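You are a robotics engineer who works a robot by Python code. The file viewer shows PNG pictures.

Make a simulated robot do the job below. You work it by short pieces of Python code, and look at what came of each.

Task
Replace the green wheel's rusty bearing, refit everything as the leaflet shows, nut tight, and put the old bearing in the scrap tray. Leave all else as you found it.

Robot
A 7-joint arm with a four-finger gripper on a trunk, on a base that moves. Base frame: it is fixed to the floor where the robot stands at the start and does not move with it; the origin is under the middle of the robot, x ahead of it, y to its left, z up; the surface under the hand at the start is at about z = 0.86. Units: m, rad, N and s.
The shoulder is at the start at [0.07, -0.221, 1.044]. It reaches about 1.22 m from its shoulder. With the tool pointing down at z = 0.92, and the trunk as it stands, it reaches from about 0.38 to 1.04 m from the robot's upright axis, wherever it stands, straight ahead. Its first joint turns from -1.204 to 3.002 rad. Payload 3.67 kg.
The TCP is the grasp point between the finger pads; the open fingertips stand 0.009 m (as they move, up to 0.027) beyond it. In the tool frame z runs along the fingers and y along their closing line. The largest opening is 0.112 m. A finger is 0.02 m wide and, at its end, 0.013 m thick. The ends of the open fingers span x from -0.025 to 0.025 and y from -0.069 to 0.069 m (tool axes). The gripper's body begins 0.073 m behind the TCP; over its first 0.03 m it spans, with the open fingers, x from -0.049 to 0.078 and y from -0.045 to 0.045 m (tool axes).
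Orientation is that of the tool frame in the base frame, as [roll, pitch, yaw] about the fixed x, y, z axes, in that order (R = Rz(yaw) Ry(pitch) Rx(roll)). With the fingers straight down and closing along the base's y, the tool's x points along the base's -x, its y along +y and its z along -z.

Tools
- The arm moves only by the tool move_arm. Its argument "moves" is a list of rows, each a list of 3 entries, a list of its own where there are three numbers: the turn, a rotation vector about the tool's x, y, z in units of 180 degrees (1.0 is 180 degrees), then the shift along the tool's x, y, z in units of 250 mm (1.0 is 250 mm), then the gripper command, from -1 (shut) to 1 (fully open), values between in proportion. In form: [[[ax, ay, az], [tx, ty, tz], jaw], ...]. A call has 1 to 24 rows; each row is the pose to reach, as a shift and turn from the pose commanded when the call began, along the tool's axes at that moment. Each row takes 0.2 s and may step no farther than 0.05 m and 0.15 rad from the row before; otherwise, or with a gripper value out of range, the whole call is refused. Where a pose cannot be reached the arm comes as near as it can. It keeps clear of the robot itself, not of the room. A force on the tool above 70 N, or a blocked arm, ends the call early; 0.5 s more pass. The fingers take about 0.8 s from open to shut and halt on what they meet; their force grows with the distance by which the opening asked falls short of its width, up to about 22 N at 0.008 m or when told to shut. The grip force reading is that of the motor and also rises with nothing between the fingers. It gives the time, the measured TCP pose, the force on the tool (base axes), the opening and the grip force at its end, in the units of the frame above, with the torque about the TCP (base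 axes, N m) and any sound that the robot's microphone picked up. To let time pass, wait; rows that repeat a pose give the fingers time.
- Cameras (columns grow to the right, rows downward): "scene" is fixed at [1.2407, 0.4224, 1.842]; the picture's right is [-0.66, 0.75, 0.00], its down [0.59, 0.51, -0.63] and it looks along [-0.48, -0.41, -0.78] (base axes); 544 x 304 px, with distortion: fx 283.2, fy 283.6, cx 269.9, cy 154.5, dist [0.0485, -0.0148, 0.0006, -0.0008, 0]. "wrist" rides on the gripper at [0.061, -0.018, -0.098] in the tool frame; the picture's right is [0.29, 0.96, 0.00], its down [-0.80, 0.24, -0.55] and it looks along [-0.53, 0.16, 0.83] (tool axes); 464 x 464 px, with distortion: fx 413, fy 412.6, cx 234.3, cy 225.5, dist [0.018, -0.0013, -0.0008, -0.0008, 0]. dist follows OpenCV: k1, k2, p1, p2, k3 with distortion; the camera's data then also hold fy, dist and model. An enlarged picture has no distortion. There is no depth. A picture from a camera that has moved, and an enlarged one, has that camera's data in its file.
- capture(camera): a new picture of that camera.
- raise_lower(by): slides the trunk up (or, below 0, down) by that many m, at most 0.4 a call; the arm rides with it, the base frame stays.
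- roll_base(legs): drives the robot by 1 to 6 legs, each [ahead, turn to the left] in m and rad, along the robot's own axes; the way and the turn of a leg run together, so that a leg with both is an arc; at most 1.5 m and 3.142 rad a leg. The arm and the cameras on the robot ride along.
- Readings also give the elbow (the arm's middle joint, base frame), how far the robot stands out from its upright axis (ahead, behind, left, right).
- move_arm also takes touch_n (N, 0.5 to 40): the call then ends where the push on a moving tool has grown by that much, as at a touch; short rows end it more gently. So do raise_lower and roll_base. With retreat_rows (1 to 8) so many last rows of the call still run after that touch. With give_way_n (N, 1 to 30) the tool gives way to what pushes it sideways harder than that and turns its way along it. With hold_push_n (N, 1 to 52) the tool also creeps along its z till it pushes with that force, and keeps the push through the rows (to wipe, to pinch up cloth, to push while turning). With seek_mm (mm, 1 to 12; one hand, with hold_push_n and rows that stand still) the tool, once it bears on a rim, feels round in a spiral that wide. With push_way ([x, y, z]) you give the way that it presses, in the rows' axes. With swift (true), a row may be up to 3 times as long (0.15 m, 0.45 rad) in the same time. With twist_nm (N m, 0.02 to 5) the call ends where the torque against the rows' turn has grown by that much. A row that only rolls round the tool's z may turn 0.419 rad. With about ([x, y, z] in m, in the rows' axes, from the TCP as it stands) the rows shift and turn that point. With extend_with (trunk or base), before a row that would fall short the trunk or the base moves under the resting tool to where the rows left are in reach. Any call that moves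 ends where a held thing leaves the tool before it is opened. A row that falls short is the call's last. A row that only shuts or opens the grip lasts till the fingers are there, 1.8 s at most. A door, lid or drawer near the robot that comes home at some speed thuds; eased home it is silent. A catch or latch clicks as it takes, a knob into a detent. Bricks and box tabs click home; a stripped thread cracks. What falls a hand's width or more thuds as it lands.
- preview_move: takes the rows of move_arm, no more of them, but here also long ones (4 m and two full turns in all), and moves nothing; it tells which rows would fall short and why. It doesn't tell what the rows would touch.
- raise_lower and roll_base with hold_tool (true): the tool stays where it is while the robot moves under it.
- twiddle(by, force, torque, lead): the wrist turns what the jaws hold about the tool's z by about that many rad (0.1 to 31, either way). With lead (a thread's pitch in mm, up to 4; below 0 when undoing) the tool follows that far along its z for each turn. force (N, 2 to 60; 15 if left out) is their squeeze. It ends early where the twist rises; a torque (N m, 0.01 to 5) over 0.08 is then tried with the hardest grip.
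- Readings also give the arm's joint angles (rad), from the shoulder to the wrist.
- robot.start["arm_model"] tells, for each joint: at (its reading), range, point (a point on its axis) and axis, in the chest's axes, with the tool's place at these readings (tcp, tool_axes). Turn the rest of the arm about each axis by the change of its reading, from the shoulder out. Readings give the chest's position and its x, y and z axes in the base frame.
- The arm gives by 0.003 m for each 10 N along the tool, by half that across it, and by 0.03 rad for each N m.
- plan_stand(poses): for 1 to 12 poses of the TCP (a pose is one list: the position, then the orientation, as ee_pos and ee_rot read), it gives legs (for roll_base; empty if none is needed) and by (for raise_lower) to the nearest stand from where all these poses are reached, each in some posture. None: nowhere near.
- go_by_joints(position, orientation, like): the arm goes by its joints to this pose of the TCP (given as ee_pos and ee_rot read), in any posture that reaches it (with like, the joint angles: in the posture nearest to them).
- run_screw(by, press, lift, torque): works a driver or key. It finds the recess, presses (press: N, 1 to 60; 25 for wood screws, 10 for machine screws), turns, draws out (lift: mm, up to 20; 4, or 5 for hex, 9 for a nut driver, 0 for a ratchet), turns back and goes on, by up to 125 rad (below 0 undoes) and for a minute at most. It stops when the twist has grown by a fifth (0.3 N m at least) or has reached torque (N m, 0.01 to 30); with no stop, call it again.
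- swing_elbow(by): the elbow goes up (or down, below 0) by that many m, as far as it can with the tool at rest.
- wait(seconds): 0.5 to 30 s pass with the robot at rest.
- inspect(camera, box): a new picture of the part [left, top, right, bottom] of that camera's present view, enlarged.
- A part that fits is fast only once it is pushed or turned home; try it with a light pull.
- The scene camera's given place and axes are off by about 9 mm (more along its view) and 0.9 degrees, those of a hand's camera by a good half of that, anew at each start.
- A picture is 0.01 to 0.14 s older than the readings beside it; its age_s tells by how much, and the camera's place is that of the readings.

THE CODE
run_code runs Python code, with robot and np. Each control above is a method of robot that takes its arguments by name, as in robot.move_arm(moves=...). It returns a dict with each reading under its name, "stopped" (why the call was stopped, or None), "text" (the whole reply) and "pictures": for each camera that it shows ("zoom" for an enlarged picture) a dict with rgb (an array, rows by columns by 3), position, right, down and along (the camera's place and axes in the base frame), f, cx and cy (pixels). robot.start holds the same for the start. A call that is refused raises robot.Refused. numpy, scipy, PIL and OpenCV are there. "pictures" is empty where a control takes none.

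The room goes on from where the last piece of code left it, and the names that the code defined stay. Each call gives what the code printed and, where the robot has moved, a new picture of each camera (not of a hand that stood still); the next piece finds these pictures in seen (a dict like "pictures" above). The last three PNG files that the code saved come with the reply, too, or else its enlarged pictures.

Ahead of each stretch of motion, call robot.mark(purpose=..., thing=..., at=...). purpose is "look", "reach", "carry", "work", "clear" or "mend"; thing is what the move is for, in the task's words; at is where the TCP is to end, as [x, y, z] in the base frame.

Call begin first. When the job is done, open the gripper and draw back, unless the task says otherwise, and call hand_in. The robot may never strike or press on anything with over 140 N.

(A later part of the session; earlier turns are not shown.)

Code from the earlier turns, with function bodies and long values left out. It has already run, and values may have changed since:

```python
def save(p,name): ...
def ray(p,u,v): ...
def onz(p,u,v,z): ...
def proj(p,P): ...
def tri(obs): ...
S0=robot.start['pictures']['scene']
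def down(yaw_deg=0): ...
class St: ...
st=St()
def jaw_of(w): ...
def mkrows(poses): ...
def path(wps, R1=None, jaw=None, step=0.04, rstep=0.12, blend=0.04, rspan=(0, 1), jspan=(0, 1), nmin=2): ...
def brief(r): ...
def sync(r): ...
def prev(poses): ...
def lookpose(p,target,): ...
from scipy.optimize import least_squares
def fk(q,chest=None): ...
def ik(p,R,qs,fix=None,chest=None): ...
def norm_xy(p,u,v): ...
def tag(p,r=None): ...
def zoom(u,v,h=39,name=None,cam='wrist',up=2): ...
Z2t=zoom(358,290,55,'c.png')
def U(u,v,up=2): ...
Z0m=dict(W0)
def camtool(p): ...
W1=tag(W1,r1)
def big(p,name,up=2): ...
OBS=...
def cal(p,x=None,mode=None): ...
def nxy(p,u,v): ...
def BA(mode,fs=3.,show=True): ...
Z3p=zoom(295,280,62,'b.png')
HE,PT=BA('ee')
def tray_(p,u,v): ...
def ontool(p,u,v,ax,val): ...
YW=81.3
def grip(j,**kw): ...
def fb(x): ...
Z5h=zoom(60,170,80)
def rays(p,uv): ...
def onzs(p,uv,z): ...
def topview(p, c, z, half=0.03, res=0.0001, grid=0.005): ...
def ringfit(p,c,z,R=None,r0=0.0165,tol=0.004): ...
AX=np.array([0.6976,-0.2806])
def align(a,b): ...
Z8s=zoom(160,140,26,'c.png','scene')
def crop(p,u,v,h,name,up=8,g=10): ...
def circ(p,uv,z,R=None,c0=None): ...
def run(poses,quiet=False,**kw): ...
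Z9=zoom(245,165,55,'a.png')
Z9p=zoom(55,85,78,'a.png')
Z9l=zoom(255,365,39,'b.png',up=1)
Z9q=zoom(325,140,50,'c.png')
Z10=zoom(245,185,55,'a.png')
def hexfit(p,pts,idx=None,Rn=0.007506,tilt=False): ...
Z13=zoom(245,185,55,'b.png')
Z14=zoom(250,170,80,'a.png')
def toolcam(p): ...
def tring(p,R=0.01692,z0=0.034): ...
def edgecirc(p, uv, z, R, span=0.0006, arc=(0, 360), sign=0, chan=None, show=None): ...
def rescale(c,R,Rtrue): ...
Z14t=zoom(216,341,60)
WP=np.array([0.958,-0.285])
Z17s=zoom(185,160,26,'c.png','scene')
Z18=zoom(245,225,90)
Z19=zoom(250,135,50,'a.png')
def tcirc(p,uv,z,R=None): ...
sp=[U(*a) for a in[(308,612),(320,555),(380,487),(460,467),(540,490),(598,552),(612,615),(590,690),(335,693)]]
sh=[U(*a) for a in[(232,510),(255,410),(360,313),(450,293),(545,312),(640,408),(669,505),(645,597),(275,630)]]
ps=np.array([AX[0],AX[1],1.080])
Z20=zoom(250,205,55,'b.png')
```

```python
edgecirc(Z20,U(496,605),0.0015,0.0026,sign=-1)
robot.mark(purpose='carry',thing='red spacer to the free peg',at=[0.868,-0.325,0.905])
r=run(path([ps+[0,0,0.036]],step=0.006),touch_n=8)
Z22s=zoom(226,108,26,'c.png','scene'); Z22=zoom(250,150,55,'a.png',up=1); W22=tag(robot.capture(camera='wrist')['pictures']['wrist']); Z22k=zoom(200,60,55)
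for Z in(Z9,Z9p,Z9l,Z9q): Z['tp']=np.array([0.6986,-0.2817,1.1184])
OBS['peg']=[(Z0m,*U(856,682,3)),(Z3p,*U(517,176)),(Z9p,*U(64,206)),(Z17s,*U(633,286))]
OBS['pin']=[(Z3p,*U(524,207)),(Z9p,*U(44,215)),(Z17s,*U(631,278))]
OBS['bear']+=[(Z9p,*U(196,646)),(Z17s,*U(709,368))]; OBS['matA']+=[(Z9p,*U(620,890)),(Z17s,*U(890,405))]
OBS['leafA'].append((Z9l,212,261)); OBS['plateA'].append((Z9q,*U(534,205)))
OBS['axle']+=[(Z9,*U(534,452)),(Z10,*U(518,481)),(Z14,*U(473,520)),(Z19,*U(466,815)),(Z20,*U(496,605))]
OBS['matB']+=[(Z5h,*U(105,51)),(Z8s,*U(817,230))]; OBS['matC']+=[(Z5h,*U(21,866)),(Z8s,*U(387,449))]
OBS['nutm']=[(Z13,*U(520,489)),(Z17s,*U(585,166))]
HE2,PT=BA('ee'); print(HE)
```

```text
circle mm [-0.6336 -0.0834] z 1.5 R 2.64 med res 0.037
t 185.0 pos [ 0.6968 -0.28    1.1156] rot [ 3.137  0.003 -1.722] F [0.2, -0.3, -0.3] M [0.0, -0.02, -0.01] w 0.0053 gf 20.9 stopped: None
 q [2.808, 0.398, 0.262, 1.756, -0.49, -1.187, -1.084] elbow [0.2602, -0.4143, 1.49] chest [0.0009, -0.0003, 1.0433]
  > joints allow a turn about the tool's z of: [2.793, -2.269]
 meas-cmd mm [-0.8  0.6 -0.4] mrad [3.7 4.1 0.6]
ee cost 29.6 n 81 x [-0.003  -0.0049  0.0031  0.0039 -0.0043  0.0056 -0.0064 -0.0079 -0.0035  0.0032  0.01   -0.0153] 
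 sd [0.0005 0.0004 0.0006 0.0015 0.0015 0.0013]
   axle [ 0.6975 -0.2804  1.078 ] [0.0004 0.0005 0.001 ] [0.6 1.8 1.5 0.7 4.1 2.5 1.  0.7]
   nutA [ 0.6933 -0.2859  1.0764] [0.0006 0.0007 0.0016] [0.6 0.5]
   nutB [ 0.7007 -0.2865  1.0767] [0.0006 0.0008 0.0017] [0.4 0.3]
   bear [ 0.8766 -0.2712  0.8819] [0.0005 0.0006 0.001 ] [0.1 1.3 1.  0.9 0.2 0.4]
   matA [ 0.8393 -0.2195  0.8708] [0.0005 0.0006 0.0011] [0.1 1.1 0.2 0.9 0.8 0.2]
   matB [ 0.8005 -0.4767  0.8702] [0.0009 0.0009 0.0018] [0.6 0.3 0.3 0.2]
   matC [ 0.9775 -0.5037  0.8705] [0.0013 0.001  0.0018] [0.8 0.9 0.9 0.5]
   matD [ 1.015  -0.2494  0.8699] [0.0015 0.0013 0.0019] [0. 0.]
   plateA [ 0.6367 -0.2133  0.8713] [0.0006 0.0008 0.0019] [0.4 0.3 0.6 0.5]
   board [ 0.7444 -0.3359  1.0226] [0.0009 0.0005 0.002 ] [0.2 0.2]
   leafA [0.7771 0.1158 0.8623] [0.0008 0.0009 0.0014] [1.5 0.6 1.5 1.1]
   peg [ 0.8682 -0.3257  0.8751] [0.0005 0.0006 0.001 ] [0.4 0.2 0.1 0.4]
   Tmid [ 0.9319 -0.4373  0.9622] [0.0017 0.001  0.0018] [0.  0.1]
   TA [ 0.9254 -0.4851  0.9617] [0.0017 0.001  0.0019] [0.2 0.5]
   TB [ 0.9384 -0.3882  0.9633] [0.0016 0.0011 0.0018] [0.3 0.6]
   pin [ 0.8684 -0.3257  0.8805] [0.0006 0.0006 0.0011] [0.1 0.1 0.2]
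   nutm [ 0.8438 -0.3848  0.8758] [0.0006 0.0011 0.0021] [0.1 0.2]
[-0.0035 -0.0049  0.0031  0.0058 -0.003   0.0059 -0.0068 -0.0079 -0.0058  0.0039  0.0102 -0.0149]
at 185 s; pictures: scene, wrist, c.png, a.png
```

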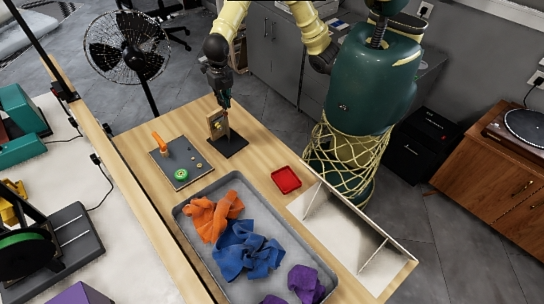

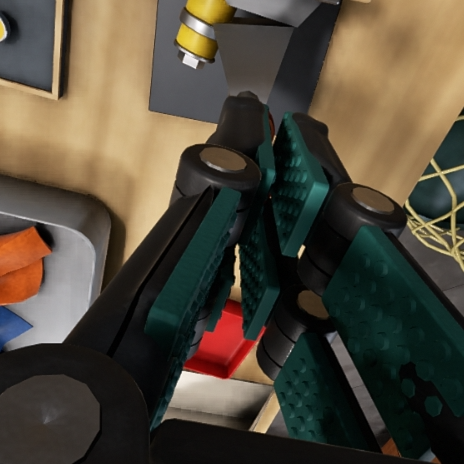

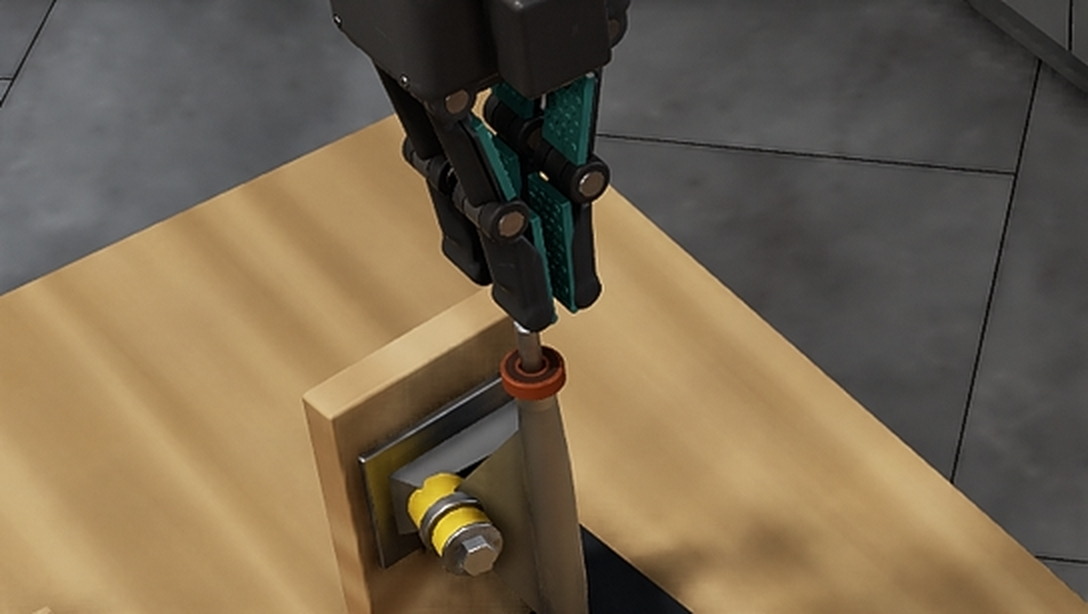

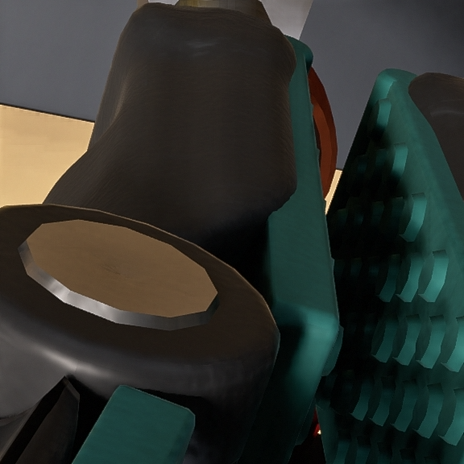

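```python
PG=np.array([0.8685,-0.3255])
r=run(path([st.p+[0.015,0,0.012],[PG[0],PG[1],1.12],[PG[0],PG[1],0.916]],blend=0.09,step=0.035))
r=run(path([[PG[0],PG[1],0.901]],step=0.0025),touch_n=2.5)
Z23s=zoom(185,160,26,'c.png','scene')
```

```text
t 188.2 pos [ 0.8674 -0.3247  0.9152] rot [ 3.141  0.005 -1.722] F [0.0, 0.5, 0.3] M [0.03, -0.01, -0.02] w 0.0053 gf 20.6 stopped: None
 q [2.339, 0.37, 0.271, 1.408, -0.527, -1.028, -1.201] elbow [0.4468, -0.4004, 1.3557] chest [0.0011, -0.0004, 1.0434]
  > joints allow a turn about the tool's z of: [4.887, -2.094]
 meas-cmd mm [-1.1  0.8 -0.8] mrad [ 5.  -0.2  0.6]
t 190.2 pos [ 0.8685 -0.3259  0.907 ] rot [ 3.141  0.005 -1.722] F [0.5, 0.2, 0.3] M [0.05, -0.02, 0.02] w 0.0053 gf 20.9 stopped: stopped in row 8: the force on the tool changed by as much as was asked; the commanded pose now lies on the row's line, as far along as the tool got
 q [2.328, 0.37, 0.267, 1.41, -0.529, -1.016, -1.199] elbow [0.4499, -0.3975, 1.3507] chest [0.001, -0.0004, 1.0434]
  > joints allow a turn about the tool's z of: [4.887, -2.094]
  > stopped in row 8: the force on the tool changed by as much as was asked; the commanded pose now lies on the row's line, as far along as the tool got
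 meas-cmd mm [ 0.  -0.4  0. ] mrad [ 5.  -0.2  0.6]
at 190 s; pictures: scene, wrist, c.png
```

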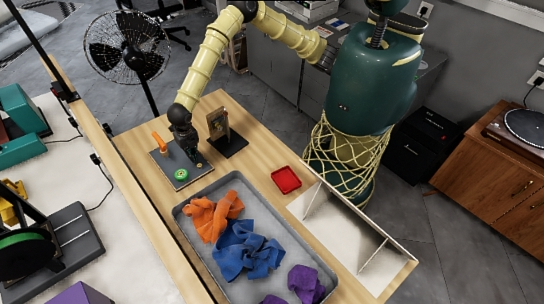

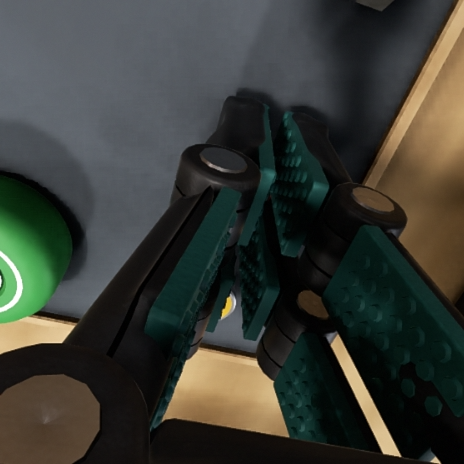

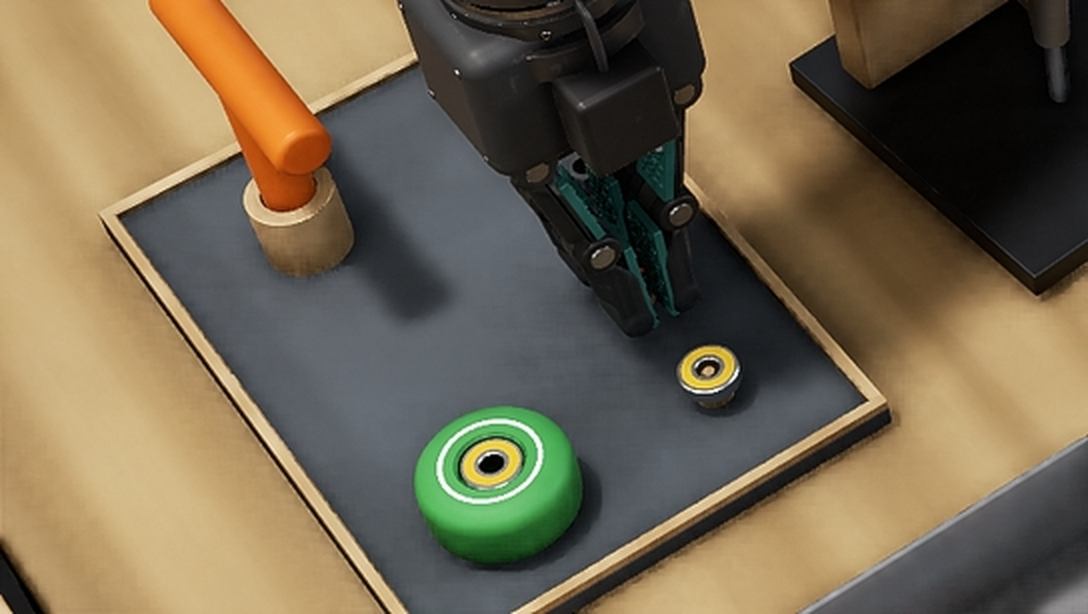

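```python
PSP=st.p.copy()
robot.mark(purpose='clear',thing='red spacer',at=[PG[0],PG[1],0.96])
r=grip(jaw_of(0.024)); Z24=zoom(250,180,55,'a.png'); Z24s=zoom(185,160,26,'c.png','scene')
```

```text
t 191.0 pos [ 0.8683 -0.3246  0.9057] rot [ 3.141  0.005 -1.722] F [0.7, 0.2, -0.8] M [0.02, -0.01, 0.01] w 0.0244 gf 0.1 stopped: None
 q [2.328, 0.37, 0.267, 1.414, -0.529, -1.014, -1.199] elbow [0.45, -0.4005, 1.3544] chest [0.001, -0.0004, 1.0434]
  > mean force: [-0.02, -0.2, 0.25]
  > joints allow a turn about the tool's z of: [4.887, -2.094]
 meas-cmd mm [-0.2  0.9 -1.3] mrad [ 5.  -0.2  0.6]
at 191 s; pictures: scene, wrist, a.png, c.png
```

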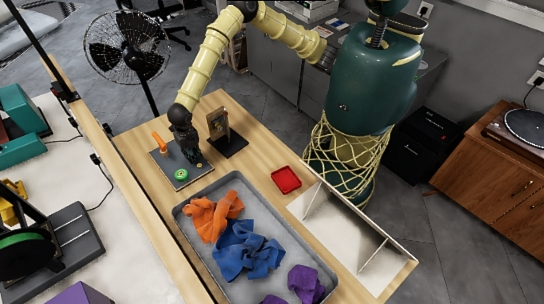

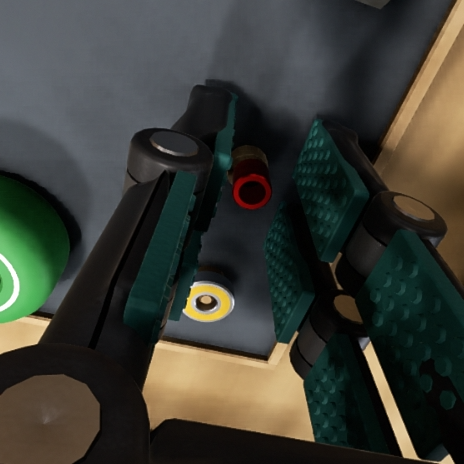

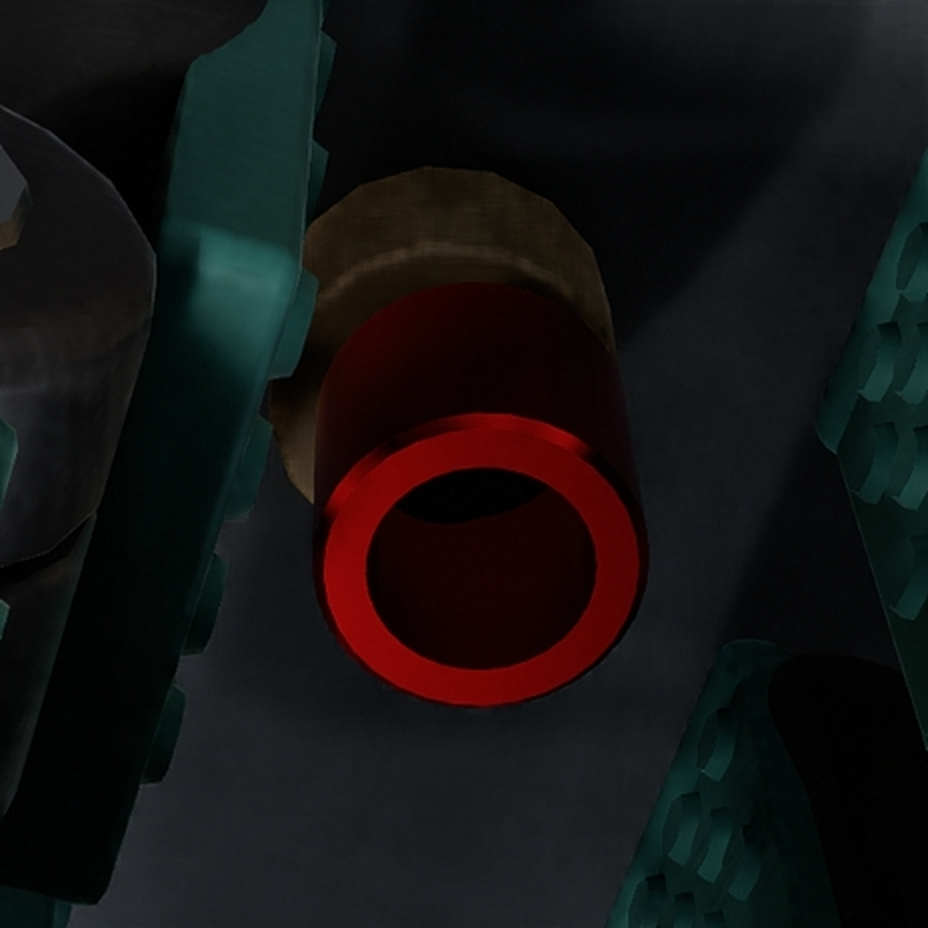

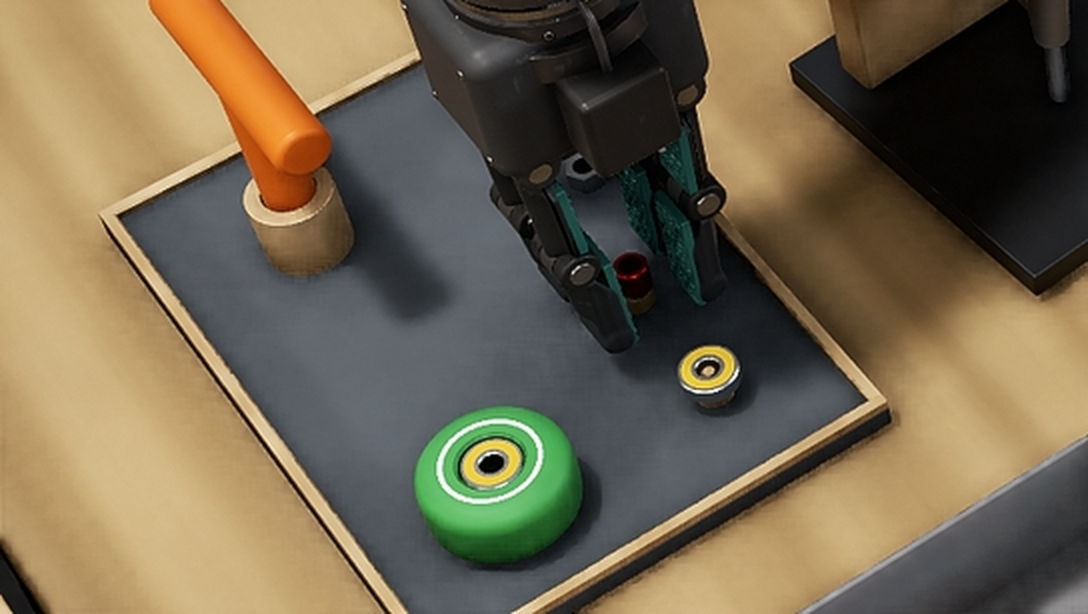

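```python
Z24b=zoom(206,300,40); csp,Rsp=edgecirc(Z24,U(481,568),0.0195,0.0043,chan=[1,0,0],sign=1)
tc=[tri([(cal(Z2t),*U(*a)),(cal(Z14t),*b)]) for a,b in zip([(172,255),(822,200),(745,752),(160,790)],[(153,110),(440,203),(280,412),(22,340)])]; print(tc)
for z in(0.88,0.885,0.89): print(z,onzs(cal(Z2t),[U(*a) for a in[(172,255),(822,200),(745,752),(160,790)]],z).mean(0),onzs(cal(Z14t),[(153,110),(440,203),(280,412),(22,340)],z).mean(0),onz(cal(S0),*U(859,537,3),z))
pb=np.array([AX[0],AX[1],1.0705])
robot.mark(purpose='reach',thing='rusty bearing',at=pb.tolist())
r=run(path([[PG[0],PG[1],1.14],[AX[0],AX[1],1.155],[AX[0],AX[1],1.105]],jaw=jaw_of(0.038),blend=0.09,jspan=(0.2,0.7),step=0.035))
Z25=zoom(250,145,50,'a.png')
```

```text
circle mm [-1.1353  0.2721] z 19.5 R 4.294 med res 0.001
[(array([ 0.7088, -0.0099,  0.8706]), [0.0005, 0.0005]), (array([0.6209, 0.0182, 0.8698]), [0.001, 0.001]), (array([0.6543, 0.1346, 0.8628]), [0.001, 0.001]), (array([0.7412, 0.0839, 0.8809]), [0.0009, 0.0009])]
0.88 [0.6825 0.0481 0.88  ] [0.6821 0.045  0.88  ] [0.685  0.0423 0.88  ]
0.885 [0.6824 0.043  0.885 ] [0.6825 0.039  0.885 ] [0.6878 0.0443 0.885 ]
0.89 [0.6824 0.0378 0.89  ] [0.683  0.0329 0.89  ] [0.6907 0.0462 0.89  ]
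t 194.5 pos [ 0.6976 -0.2811  1.1042] rot [-3.139 -0.001 -1.724] F [-0.4, -0.1, -0.4] M [0.02, -0.03, -0.02] w 0.0379 gf 0.1 stopped: None
 q [2.806, 0.389, 0.246, 1.775, -0.49, -1.152, -1.084] elbow [0.2615, -0.4102, 1.4902] chest [0.0011, -0.0004, 1.0436]
  > joints allow a turn about the tool's z of: [2.793, -2.269]
 meas-cmd mm [ 0.  -0.5 -0.8] mrad [-1.4 -2.4 -1.4]
at 195 s; pictures: scene, wrist, a.png
```

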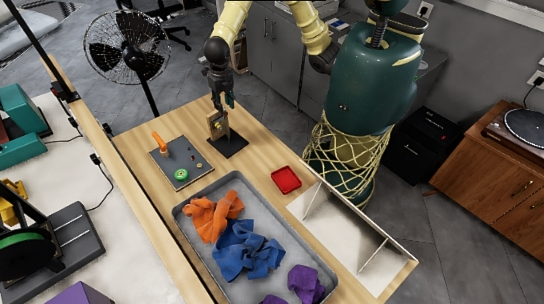

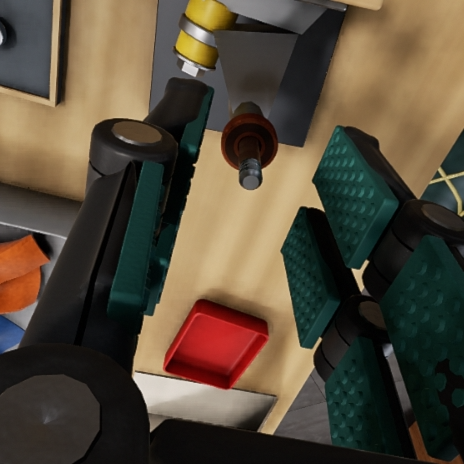

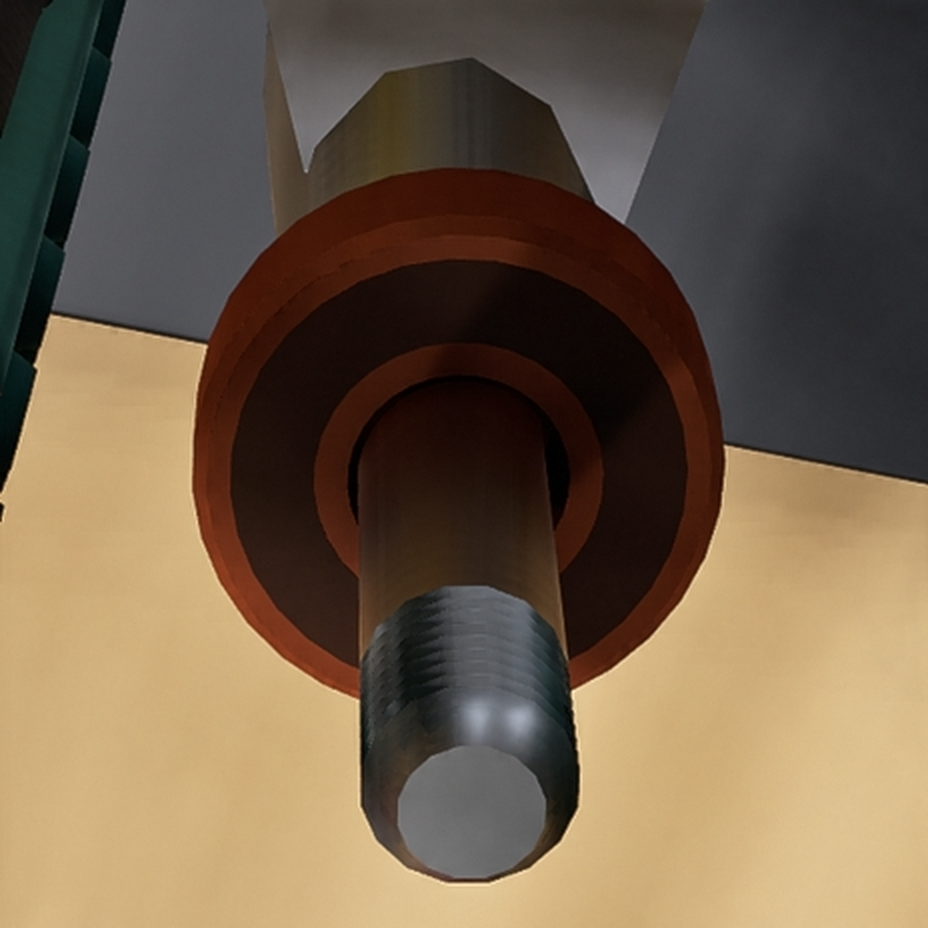

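```python
ca,Ra=edgecirc(Z25,U(471,812),0.0262,0.0026,sign=-1); cb,Rb=edgecirc(Z25,U(458,470),0.0535,0.0094,chan=[1,0,0],sign=1,arc=(-150,120)); print(rescale(ca,Ra,0.0026)*1000,rescale(cb,Rb,0.0094)*1000)
st.p=st.p-st.R.apply([np.clip(ca[0],-.001,.001),np.clip(ca[1],-.001,.001),0])
r=run(path([pb],jaw=jaw_of(0.03),step=0.012)+[(pb,st.R,-1.0)])
Z26=zoom(250,205,60,'a.png'); Z26s=zoom(226,108,26,None,'scene'); W26=tag(robot.capture(camera='wrist')['pictures']['wrist'])
robot.mark(purpose='carry',thing='rusty bearing to the scrap tray',at=[0.683,0.044,0.893])
r=run(path([pb+[0,0,0.042]],step=0.006),touch_n=10)
Z27=zoom(250,175,60,'b.png'); Z27s=zoom(226,108,26,'c.png','scene'); W27=tag(robot.capture(camera='wrist')['pictures']['wrist'])
TR=np.array([0.683,0.044])
plt=path([st.p+[0,0.015,0.012],[TR[0],TR[1]-0.03,1.08],[TR[0],TR[1],0.97],[TR[0],TR[1],0.90]],down(72),blend=0.1,step=0.035,rspan=(0.1,0.8)); prev(plt)
```

```text
circle mm [-1.1172  0.1166] z 26.200000000000003 R 2.635 med res 0.002
circle mm [0.0938 0.1588] z 53.5 R 9.392 med res 0.001
[-0.3301 -0.1932 24.5733] [ 0.0455  0.1782 53.6248]
t 196.2 pos [ 0.6981 -0.2799  1.0701] rot [-3.139 -0.001 -1.724] F [2.0, -0.8, 0.2] M [-0.04, -0.03, 0.01] w 0.0197 gf 22.1 stopped: None
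 q [2.777, 0.389, 0.236, 1.808, -0.506, -1.091, -1.072] elbow [0.2767, -0.4119, 1.4843] chest [0.001, -0.0004, 1.0437]
  > joints allow a turn about the tool's z of: [2.793, -2.269]
 meas-cmd mm [ 0.5  0.7 -0.4] mrad [-1.4 -2.4 -1.4]
t 198.8 pos [ 0.6968 -0.2803  1.1116] rot [-3.14   0.001 -1.724] F [-0.4, -0.2, -0.6] M [-0.01, 0.03, -0.03] w 0.0197 gf 21.5 stopped: None
 q [2.812, 0.386, 0.25, 1.765, -0.482, -1.166, -1.089] elbow [0.2595, -0.4088, 1.4897] chest [0.0009, -0.0004, 1.0436]
  > joints allow a turn about the tool's z of: [2.793, -2.269]
 meas-cmd mm [-0.8  0.3 -0.9] mrad [ 0.7 -1.7 -1.4]
19 rows: every row is in reach
at 199 s; pictures: scene, wrist, a.png, b.png, c.png
```

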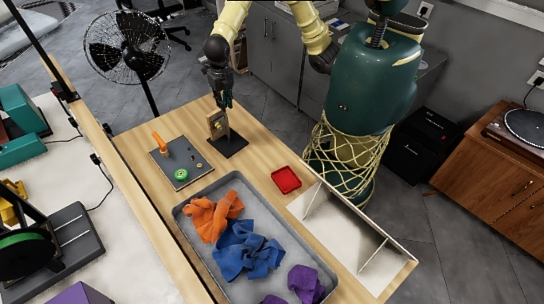

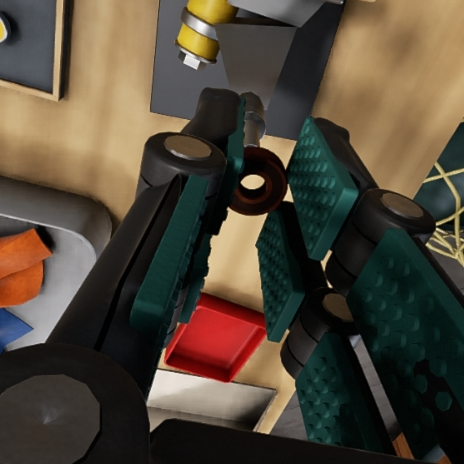

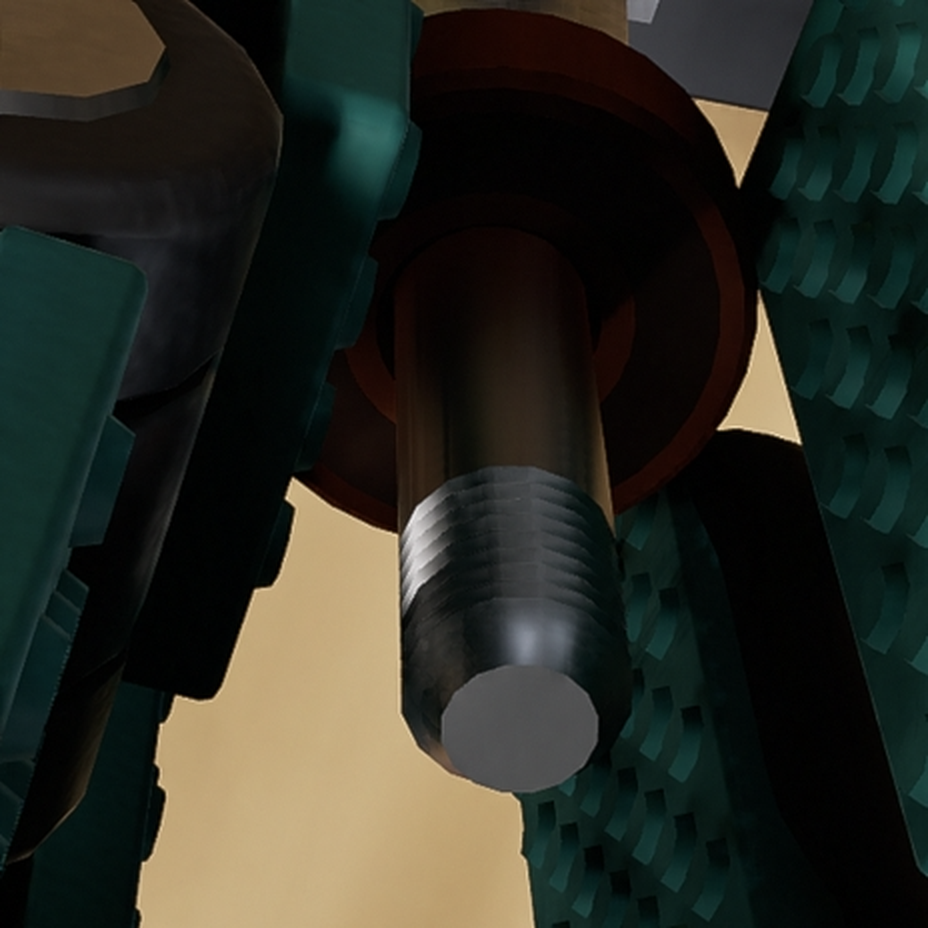

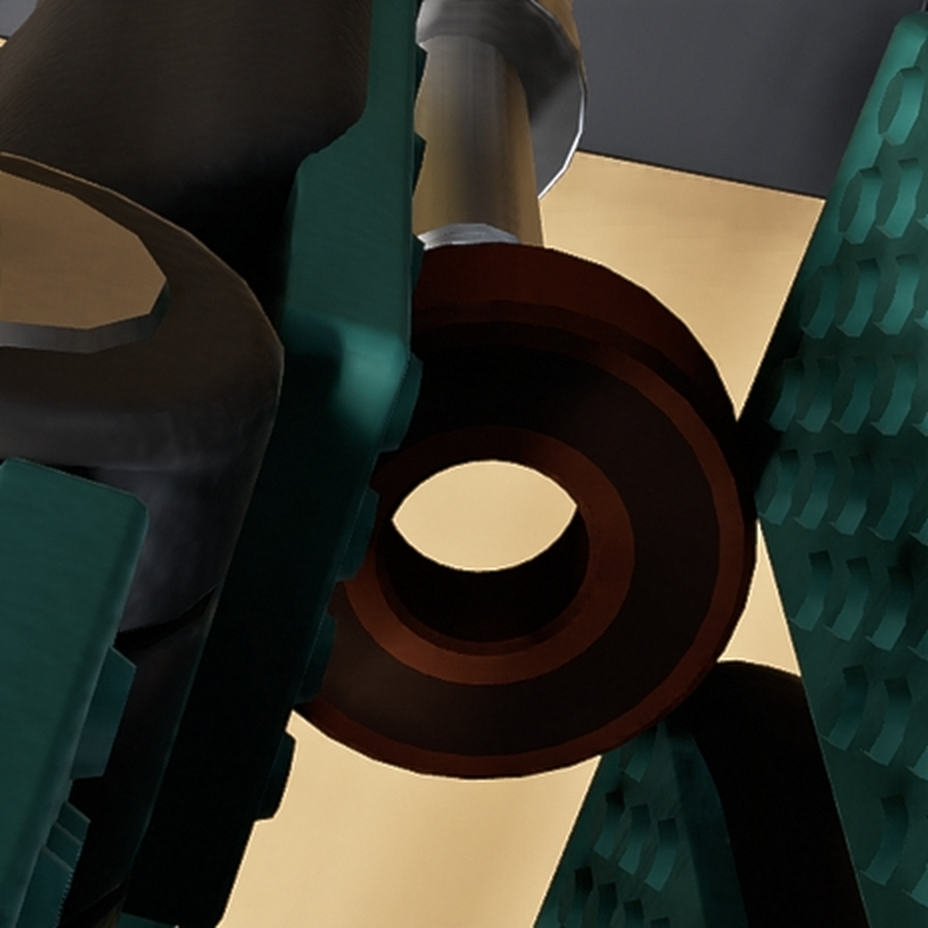

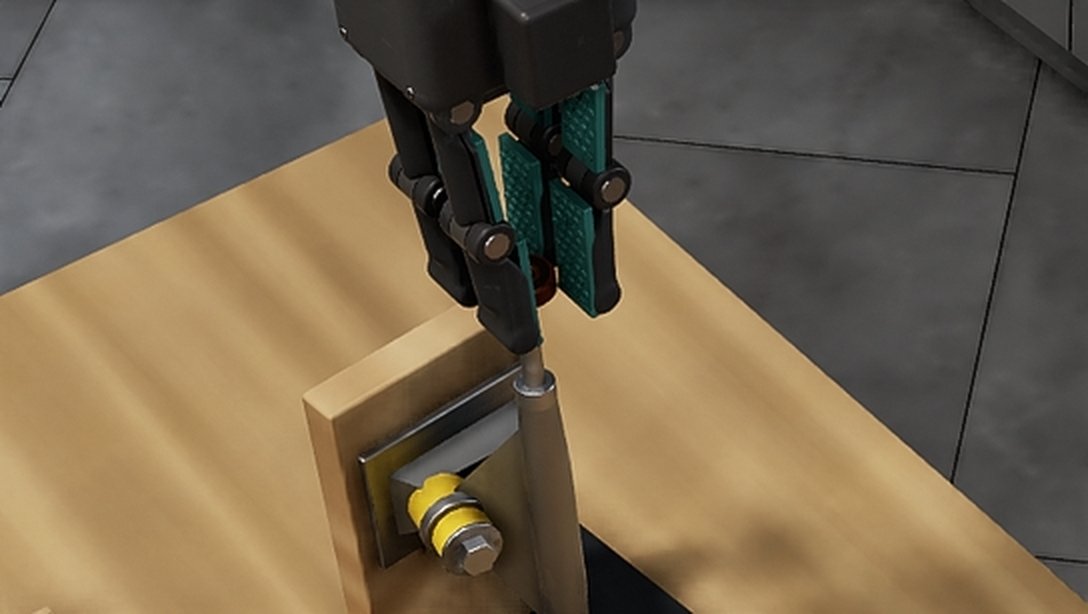

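```python
ct=tri([(cal(W1),26,265),(cal(S0),*U(902,477,3))]); cbm=onz(cal(W1),208,0,0.865); print(ct,cbm)
TR=np.array([0.681,0.038]); e=np.array([0.1515,0.9885]); cl=min((ct[0][:2]-TR)@e,(cbm[:2]-TR)@e); print('clear',cl)
if cl>0.08:
    r=run(path([st.p+[0,0.015,0.012],[TR[0],TR[1]-0.03,1.08],[TR[0],TR[1],0.97],[TR[0],TR[1],0.925]],down(72),blend=0.1,step=0.035,rspan=(0.1,0.8)))
    Z28s=zoom(286,170,34,'c.png','scene')
```

```text
(array([0.7337, 0.1212, 1.1234]), [0.0011, 0.0011]) [0.5857 0.1427 0.865 ]
clear 0.08907125493525399
t 202.7 pos [0.6808 0.0386 0.9242] rot [ 3.14   0.004 -1.882] F [0.3, -0.9, -0.7] M [-0.02, -0.03, 0.02] w 0.0197 gf 21.7 stopped: None
 q [2.564, -0.073, 0.466, 1.819, -0.267, -0.791, -0.637] elbow [0.3809, -0.1664, 1.4589] chest [0.0009, -0.0001, 1.0437]
  > joints allow a turn about the tool's z of: [0.873, -2.967]
 meas-cmd mm [-0.2  0.6 -0.8] mrad [4.3 0.3 3. ]
at 203 s; pictures: scene, wrist, c.png
```

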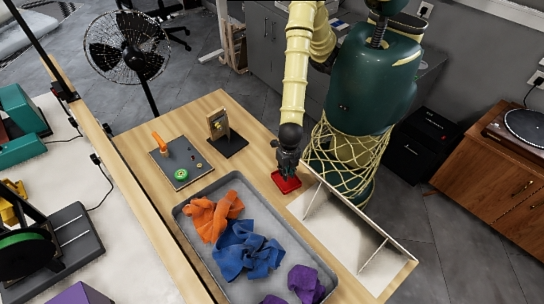

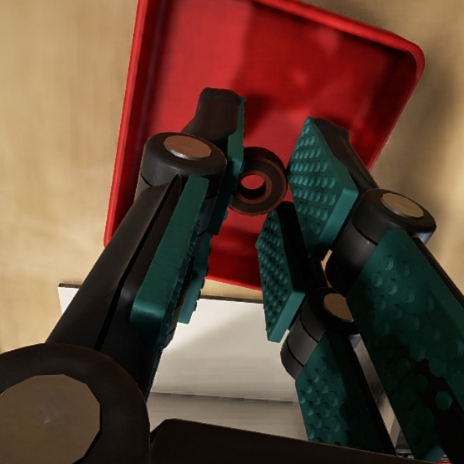

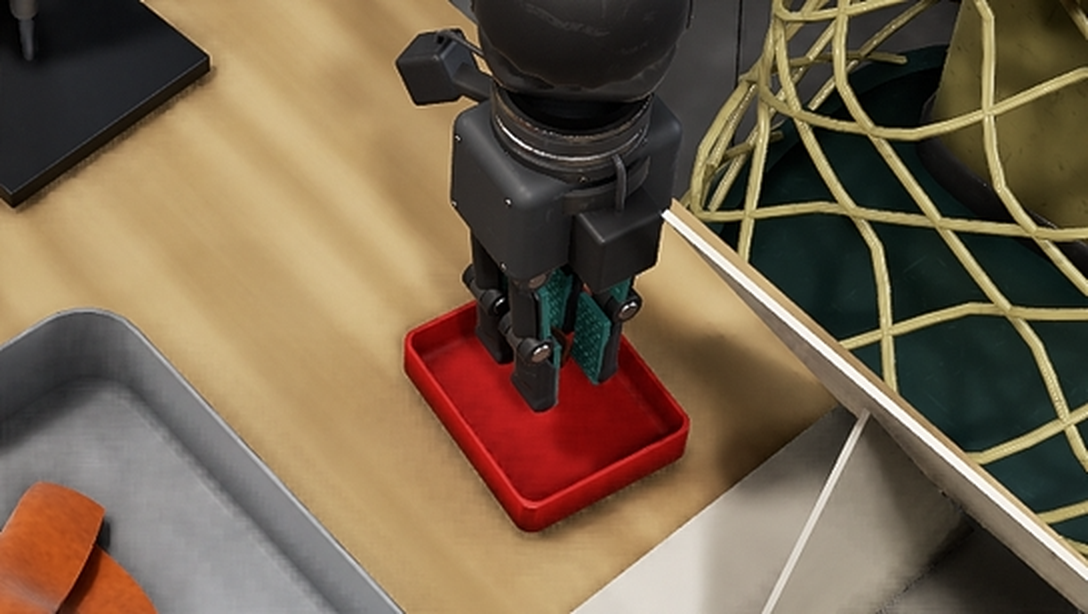

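```python
r=run(path([[TR[0],TR[1],0.886]],step=0.005),touch_n=3)
if r['ee_pos'][2]<0.896:
    robot.mark(purpose='clear',thing='rusty bearing',at=[TR[0],TR[1],0.97])
    r=grip(jaw_of(0.034),quiet=True)
    pnb=np.array([0.8767,-0.2711,0.9022])
    robot.mark(purpose='reach',thing='new bearing',at=pnb.tolist())
    r=run(path([[TR[0],TR[1]-0.005,1.04],[pnb[0],pnb[1],1.05],[pnb[0],pnb[1],0.925]],down(YW),jaw=jaw_of(0.034),blend=0.08,step=0.035,rspan=(0.2,0.8)))
    Z29=zoom(250,150,55,'a.png'); Z29s=zoom(286,170,34,'c.png','scene')
```

```text
t 205.2 pos [0.681  0.0394 0.8901] rot [-3.142  0.002 -1.882] F [0.6, 0.2, 0.7] M [-0.02, -0.01, -0.01] w 0.0197 gf 21.8 stopped: stopped in row 10: the force on the tool changed by as much as was asked; the commanded pose now lies on the row's line, as far along as the tool got
 q [2.524, -0.091, 0.45, 1.831, -0.278, -0.733, -0.63] elbow [0.3941, -0.1588, 1.4462] chest [0.0009, -0.0001, 1.0436]
  > joints allow a turn about the tool's z of: [0.698, -2.967]
  > stopped in row 10: the force on the tool changed by as much as was asked; the commanded pose now lies on the row's line, as far along as the tool got
 meas-cmd mm [0.     1.4    0.0254] mrad [ 2.  -0.2  3. ]
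t 212.1 pos [ 0.8769 -0.2699  0.9272] rot [-3.141  0.001 -1.72 ] F [-0.6, -0.5, 1.5] M [0.0, -0.04, 0.01] w 0.0336 gf 0.2 stopped: None
 q [2.335, 0.291, 0.286, 1.395, -0.476, -1.035, -1.168] elbow [0.4566, -0.3633, 1.3653] chest [0.0011, -0.0002, 1.0437]
  > joints allow a turn about the tool's z of: [4.014, -2.094]
 meas-cmd mm [0.2 1.2 2.2] mrad [ 0.9 -0.7  2.6]
at 212 s; pictures: scene, wrist, a.png, c.png
```

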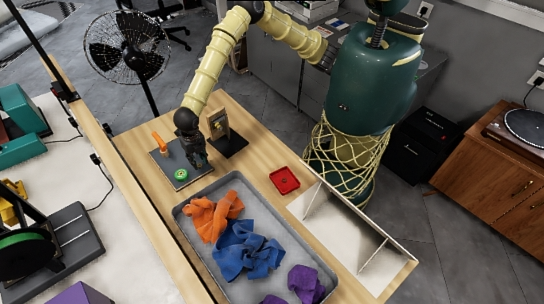

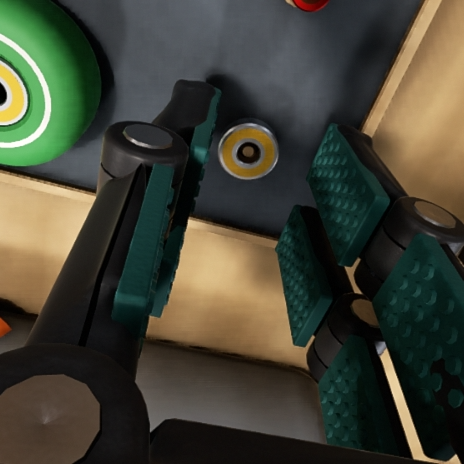

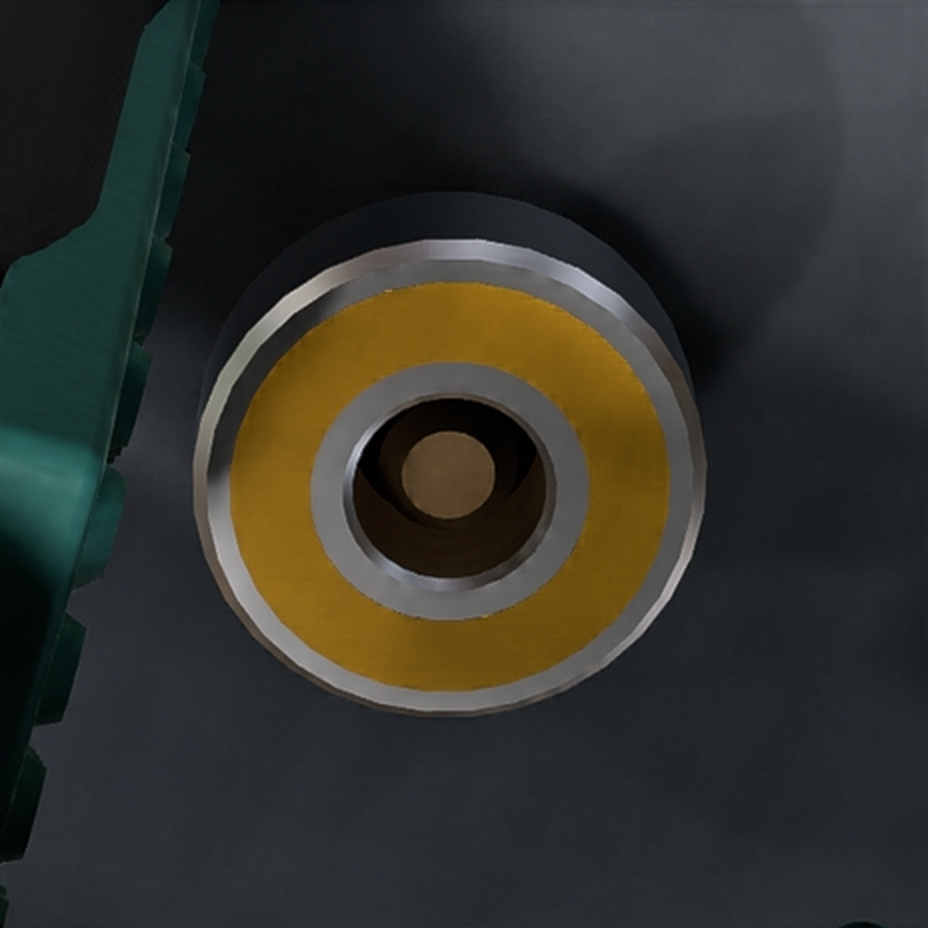

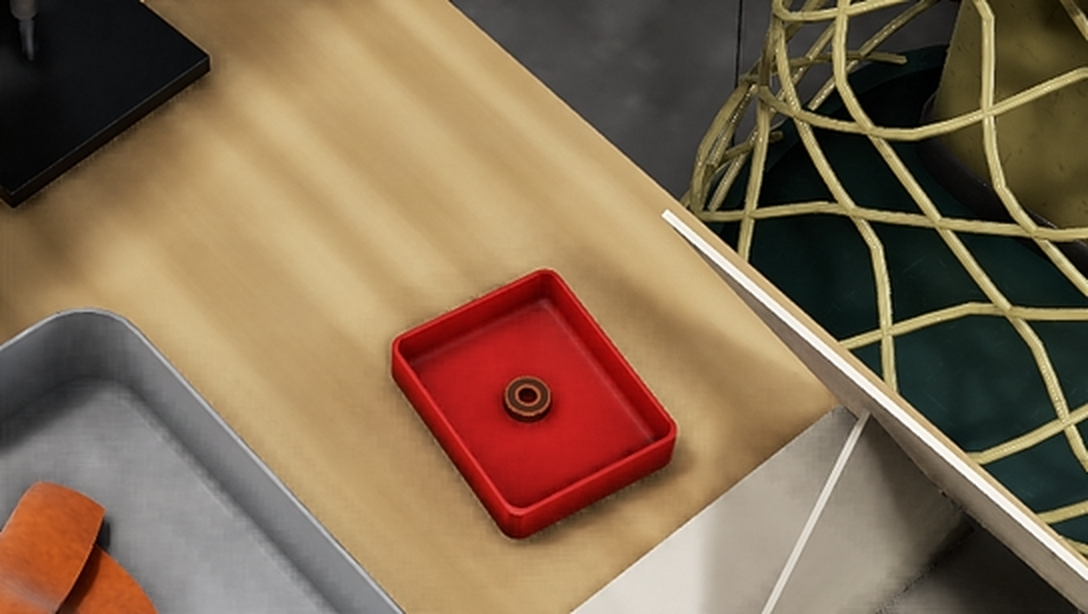

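```python
cb,Rb=edgecirc(Z29,U(450,490),0.043,0.0094,chan=[1,0,-1],sign=-1); cb=rescale(cb,Rb,0.0094); print(cb*1000)
print('tray shift',onz(cal(Z29s),*U(515,513),0.885)-onz(cal(Z28s),*U(527,507),0.885))
st.p=st.p+[0,0.0005,0.0005]
tgt=st.p+st.R.apply(cb-[0,0,0.0195]); print(tgt)
assert np.linalg.norm(tgt-pnb)<0.004
r=run(path([tgt],jaw=jaw_of(0.028),step=0.01)+[(tgt,st.R,-1.0)])
Z30=zoom(250,175,60); edgecirc(Z30,U(484,552),0.0195,0.0094,chan=[1,0,-1],sign=-1,arc=(-20,200))
if 0.018<r['gripper_width']<0.022:
    robot.mark(purpose='carry',thing='new bearing onto the axle',at=[AX[0],AX[1],1.071])
    pl=[(tgt+[0,0,0.003],st.R,-1.0)]+path([[tgt[0],tgt[1],1.135],[AX[0],AX[1],1.15],[AX[0],AX[1],1.1125]],blend=0.09,step=0.035)[1:]
    r=run(pl)
    Z31=zoom(250,175,60,'b.png'); Z31s=zoom(226,108,26,'c.png','scene'); W31=tag(robot.capture(camera='wrist')['pictures']['wrist'])
```

```text
circle mm [ 1.6144 -1.1102] z 43.0 R 9.333 med res 0.005
[ 1.2131 -0.9533 43.9906]
tray shift [ 0.0058 -0.0019  0.    ]
[ 0.8775 -0.2719  0.901 ]
t 213.8 pos [ 0.8768 -0.2712  0.9023] rot [ 3.14   0.002 -1.72 ] F [0.0, -0.4, 0.0] M [-0.03, -0.01, 0.04] w 0.0193 gf 22.3 stopped: None
 q [2.309, 0.291, 0.281, 1.4, -0.482, -1.002, -1.166] elbow [0.4632, -0.3622, 1.3552] chest [0.0011, -0.0003, 1.0437]
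  > joints allow a turn about the tool's z of: [4.189, -2.094]
 meas-cmd mm [-0.6588  0.7434  1.2906] mrad [2.2 1.3 2.6]
circle mm [0.5442 0.3153] z 19.5 R 9.234 med res 0.196
t 217.3 pos [ 0.6966 -0.2792  1.1141] rot [ 3.14   0.002 -1.72 ] F [-0.2, -0.2, -0.2] M [0.0, -0.01, 0.02] w 0.0193 gf 21.5 stopped: None
 q [2.812, 0.389, 0.25, 1.763, -0.482, -1.173, -1.094] elbow [0.2615, -0.4107, 1.4931] chest [0.001, -0.0003, 1.0441]
  > joints allow a turn about the tool's z of: [2.793, -2.269]
 meas-cmd mm [-1.   1.4  1.6] mrad [2.2 1.3 2.6]
at 217 s; pictures: scene, wrist, b.png, c.png
```

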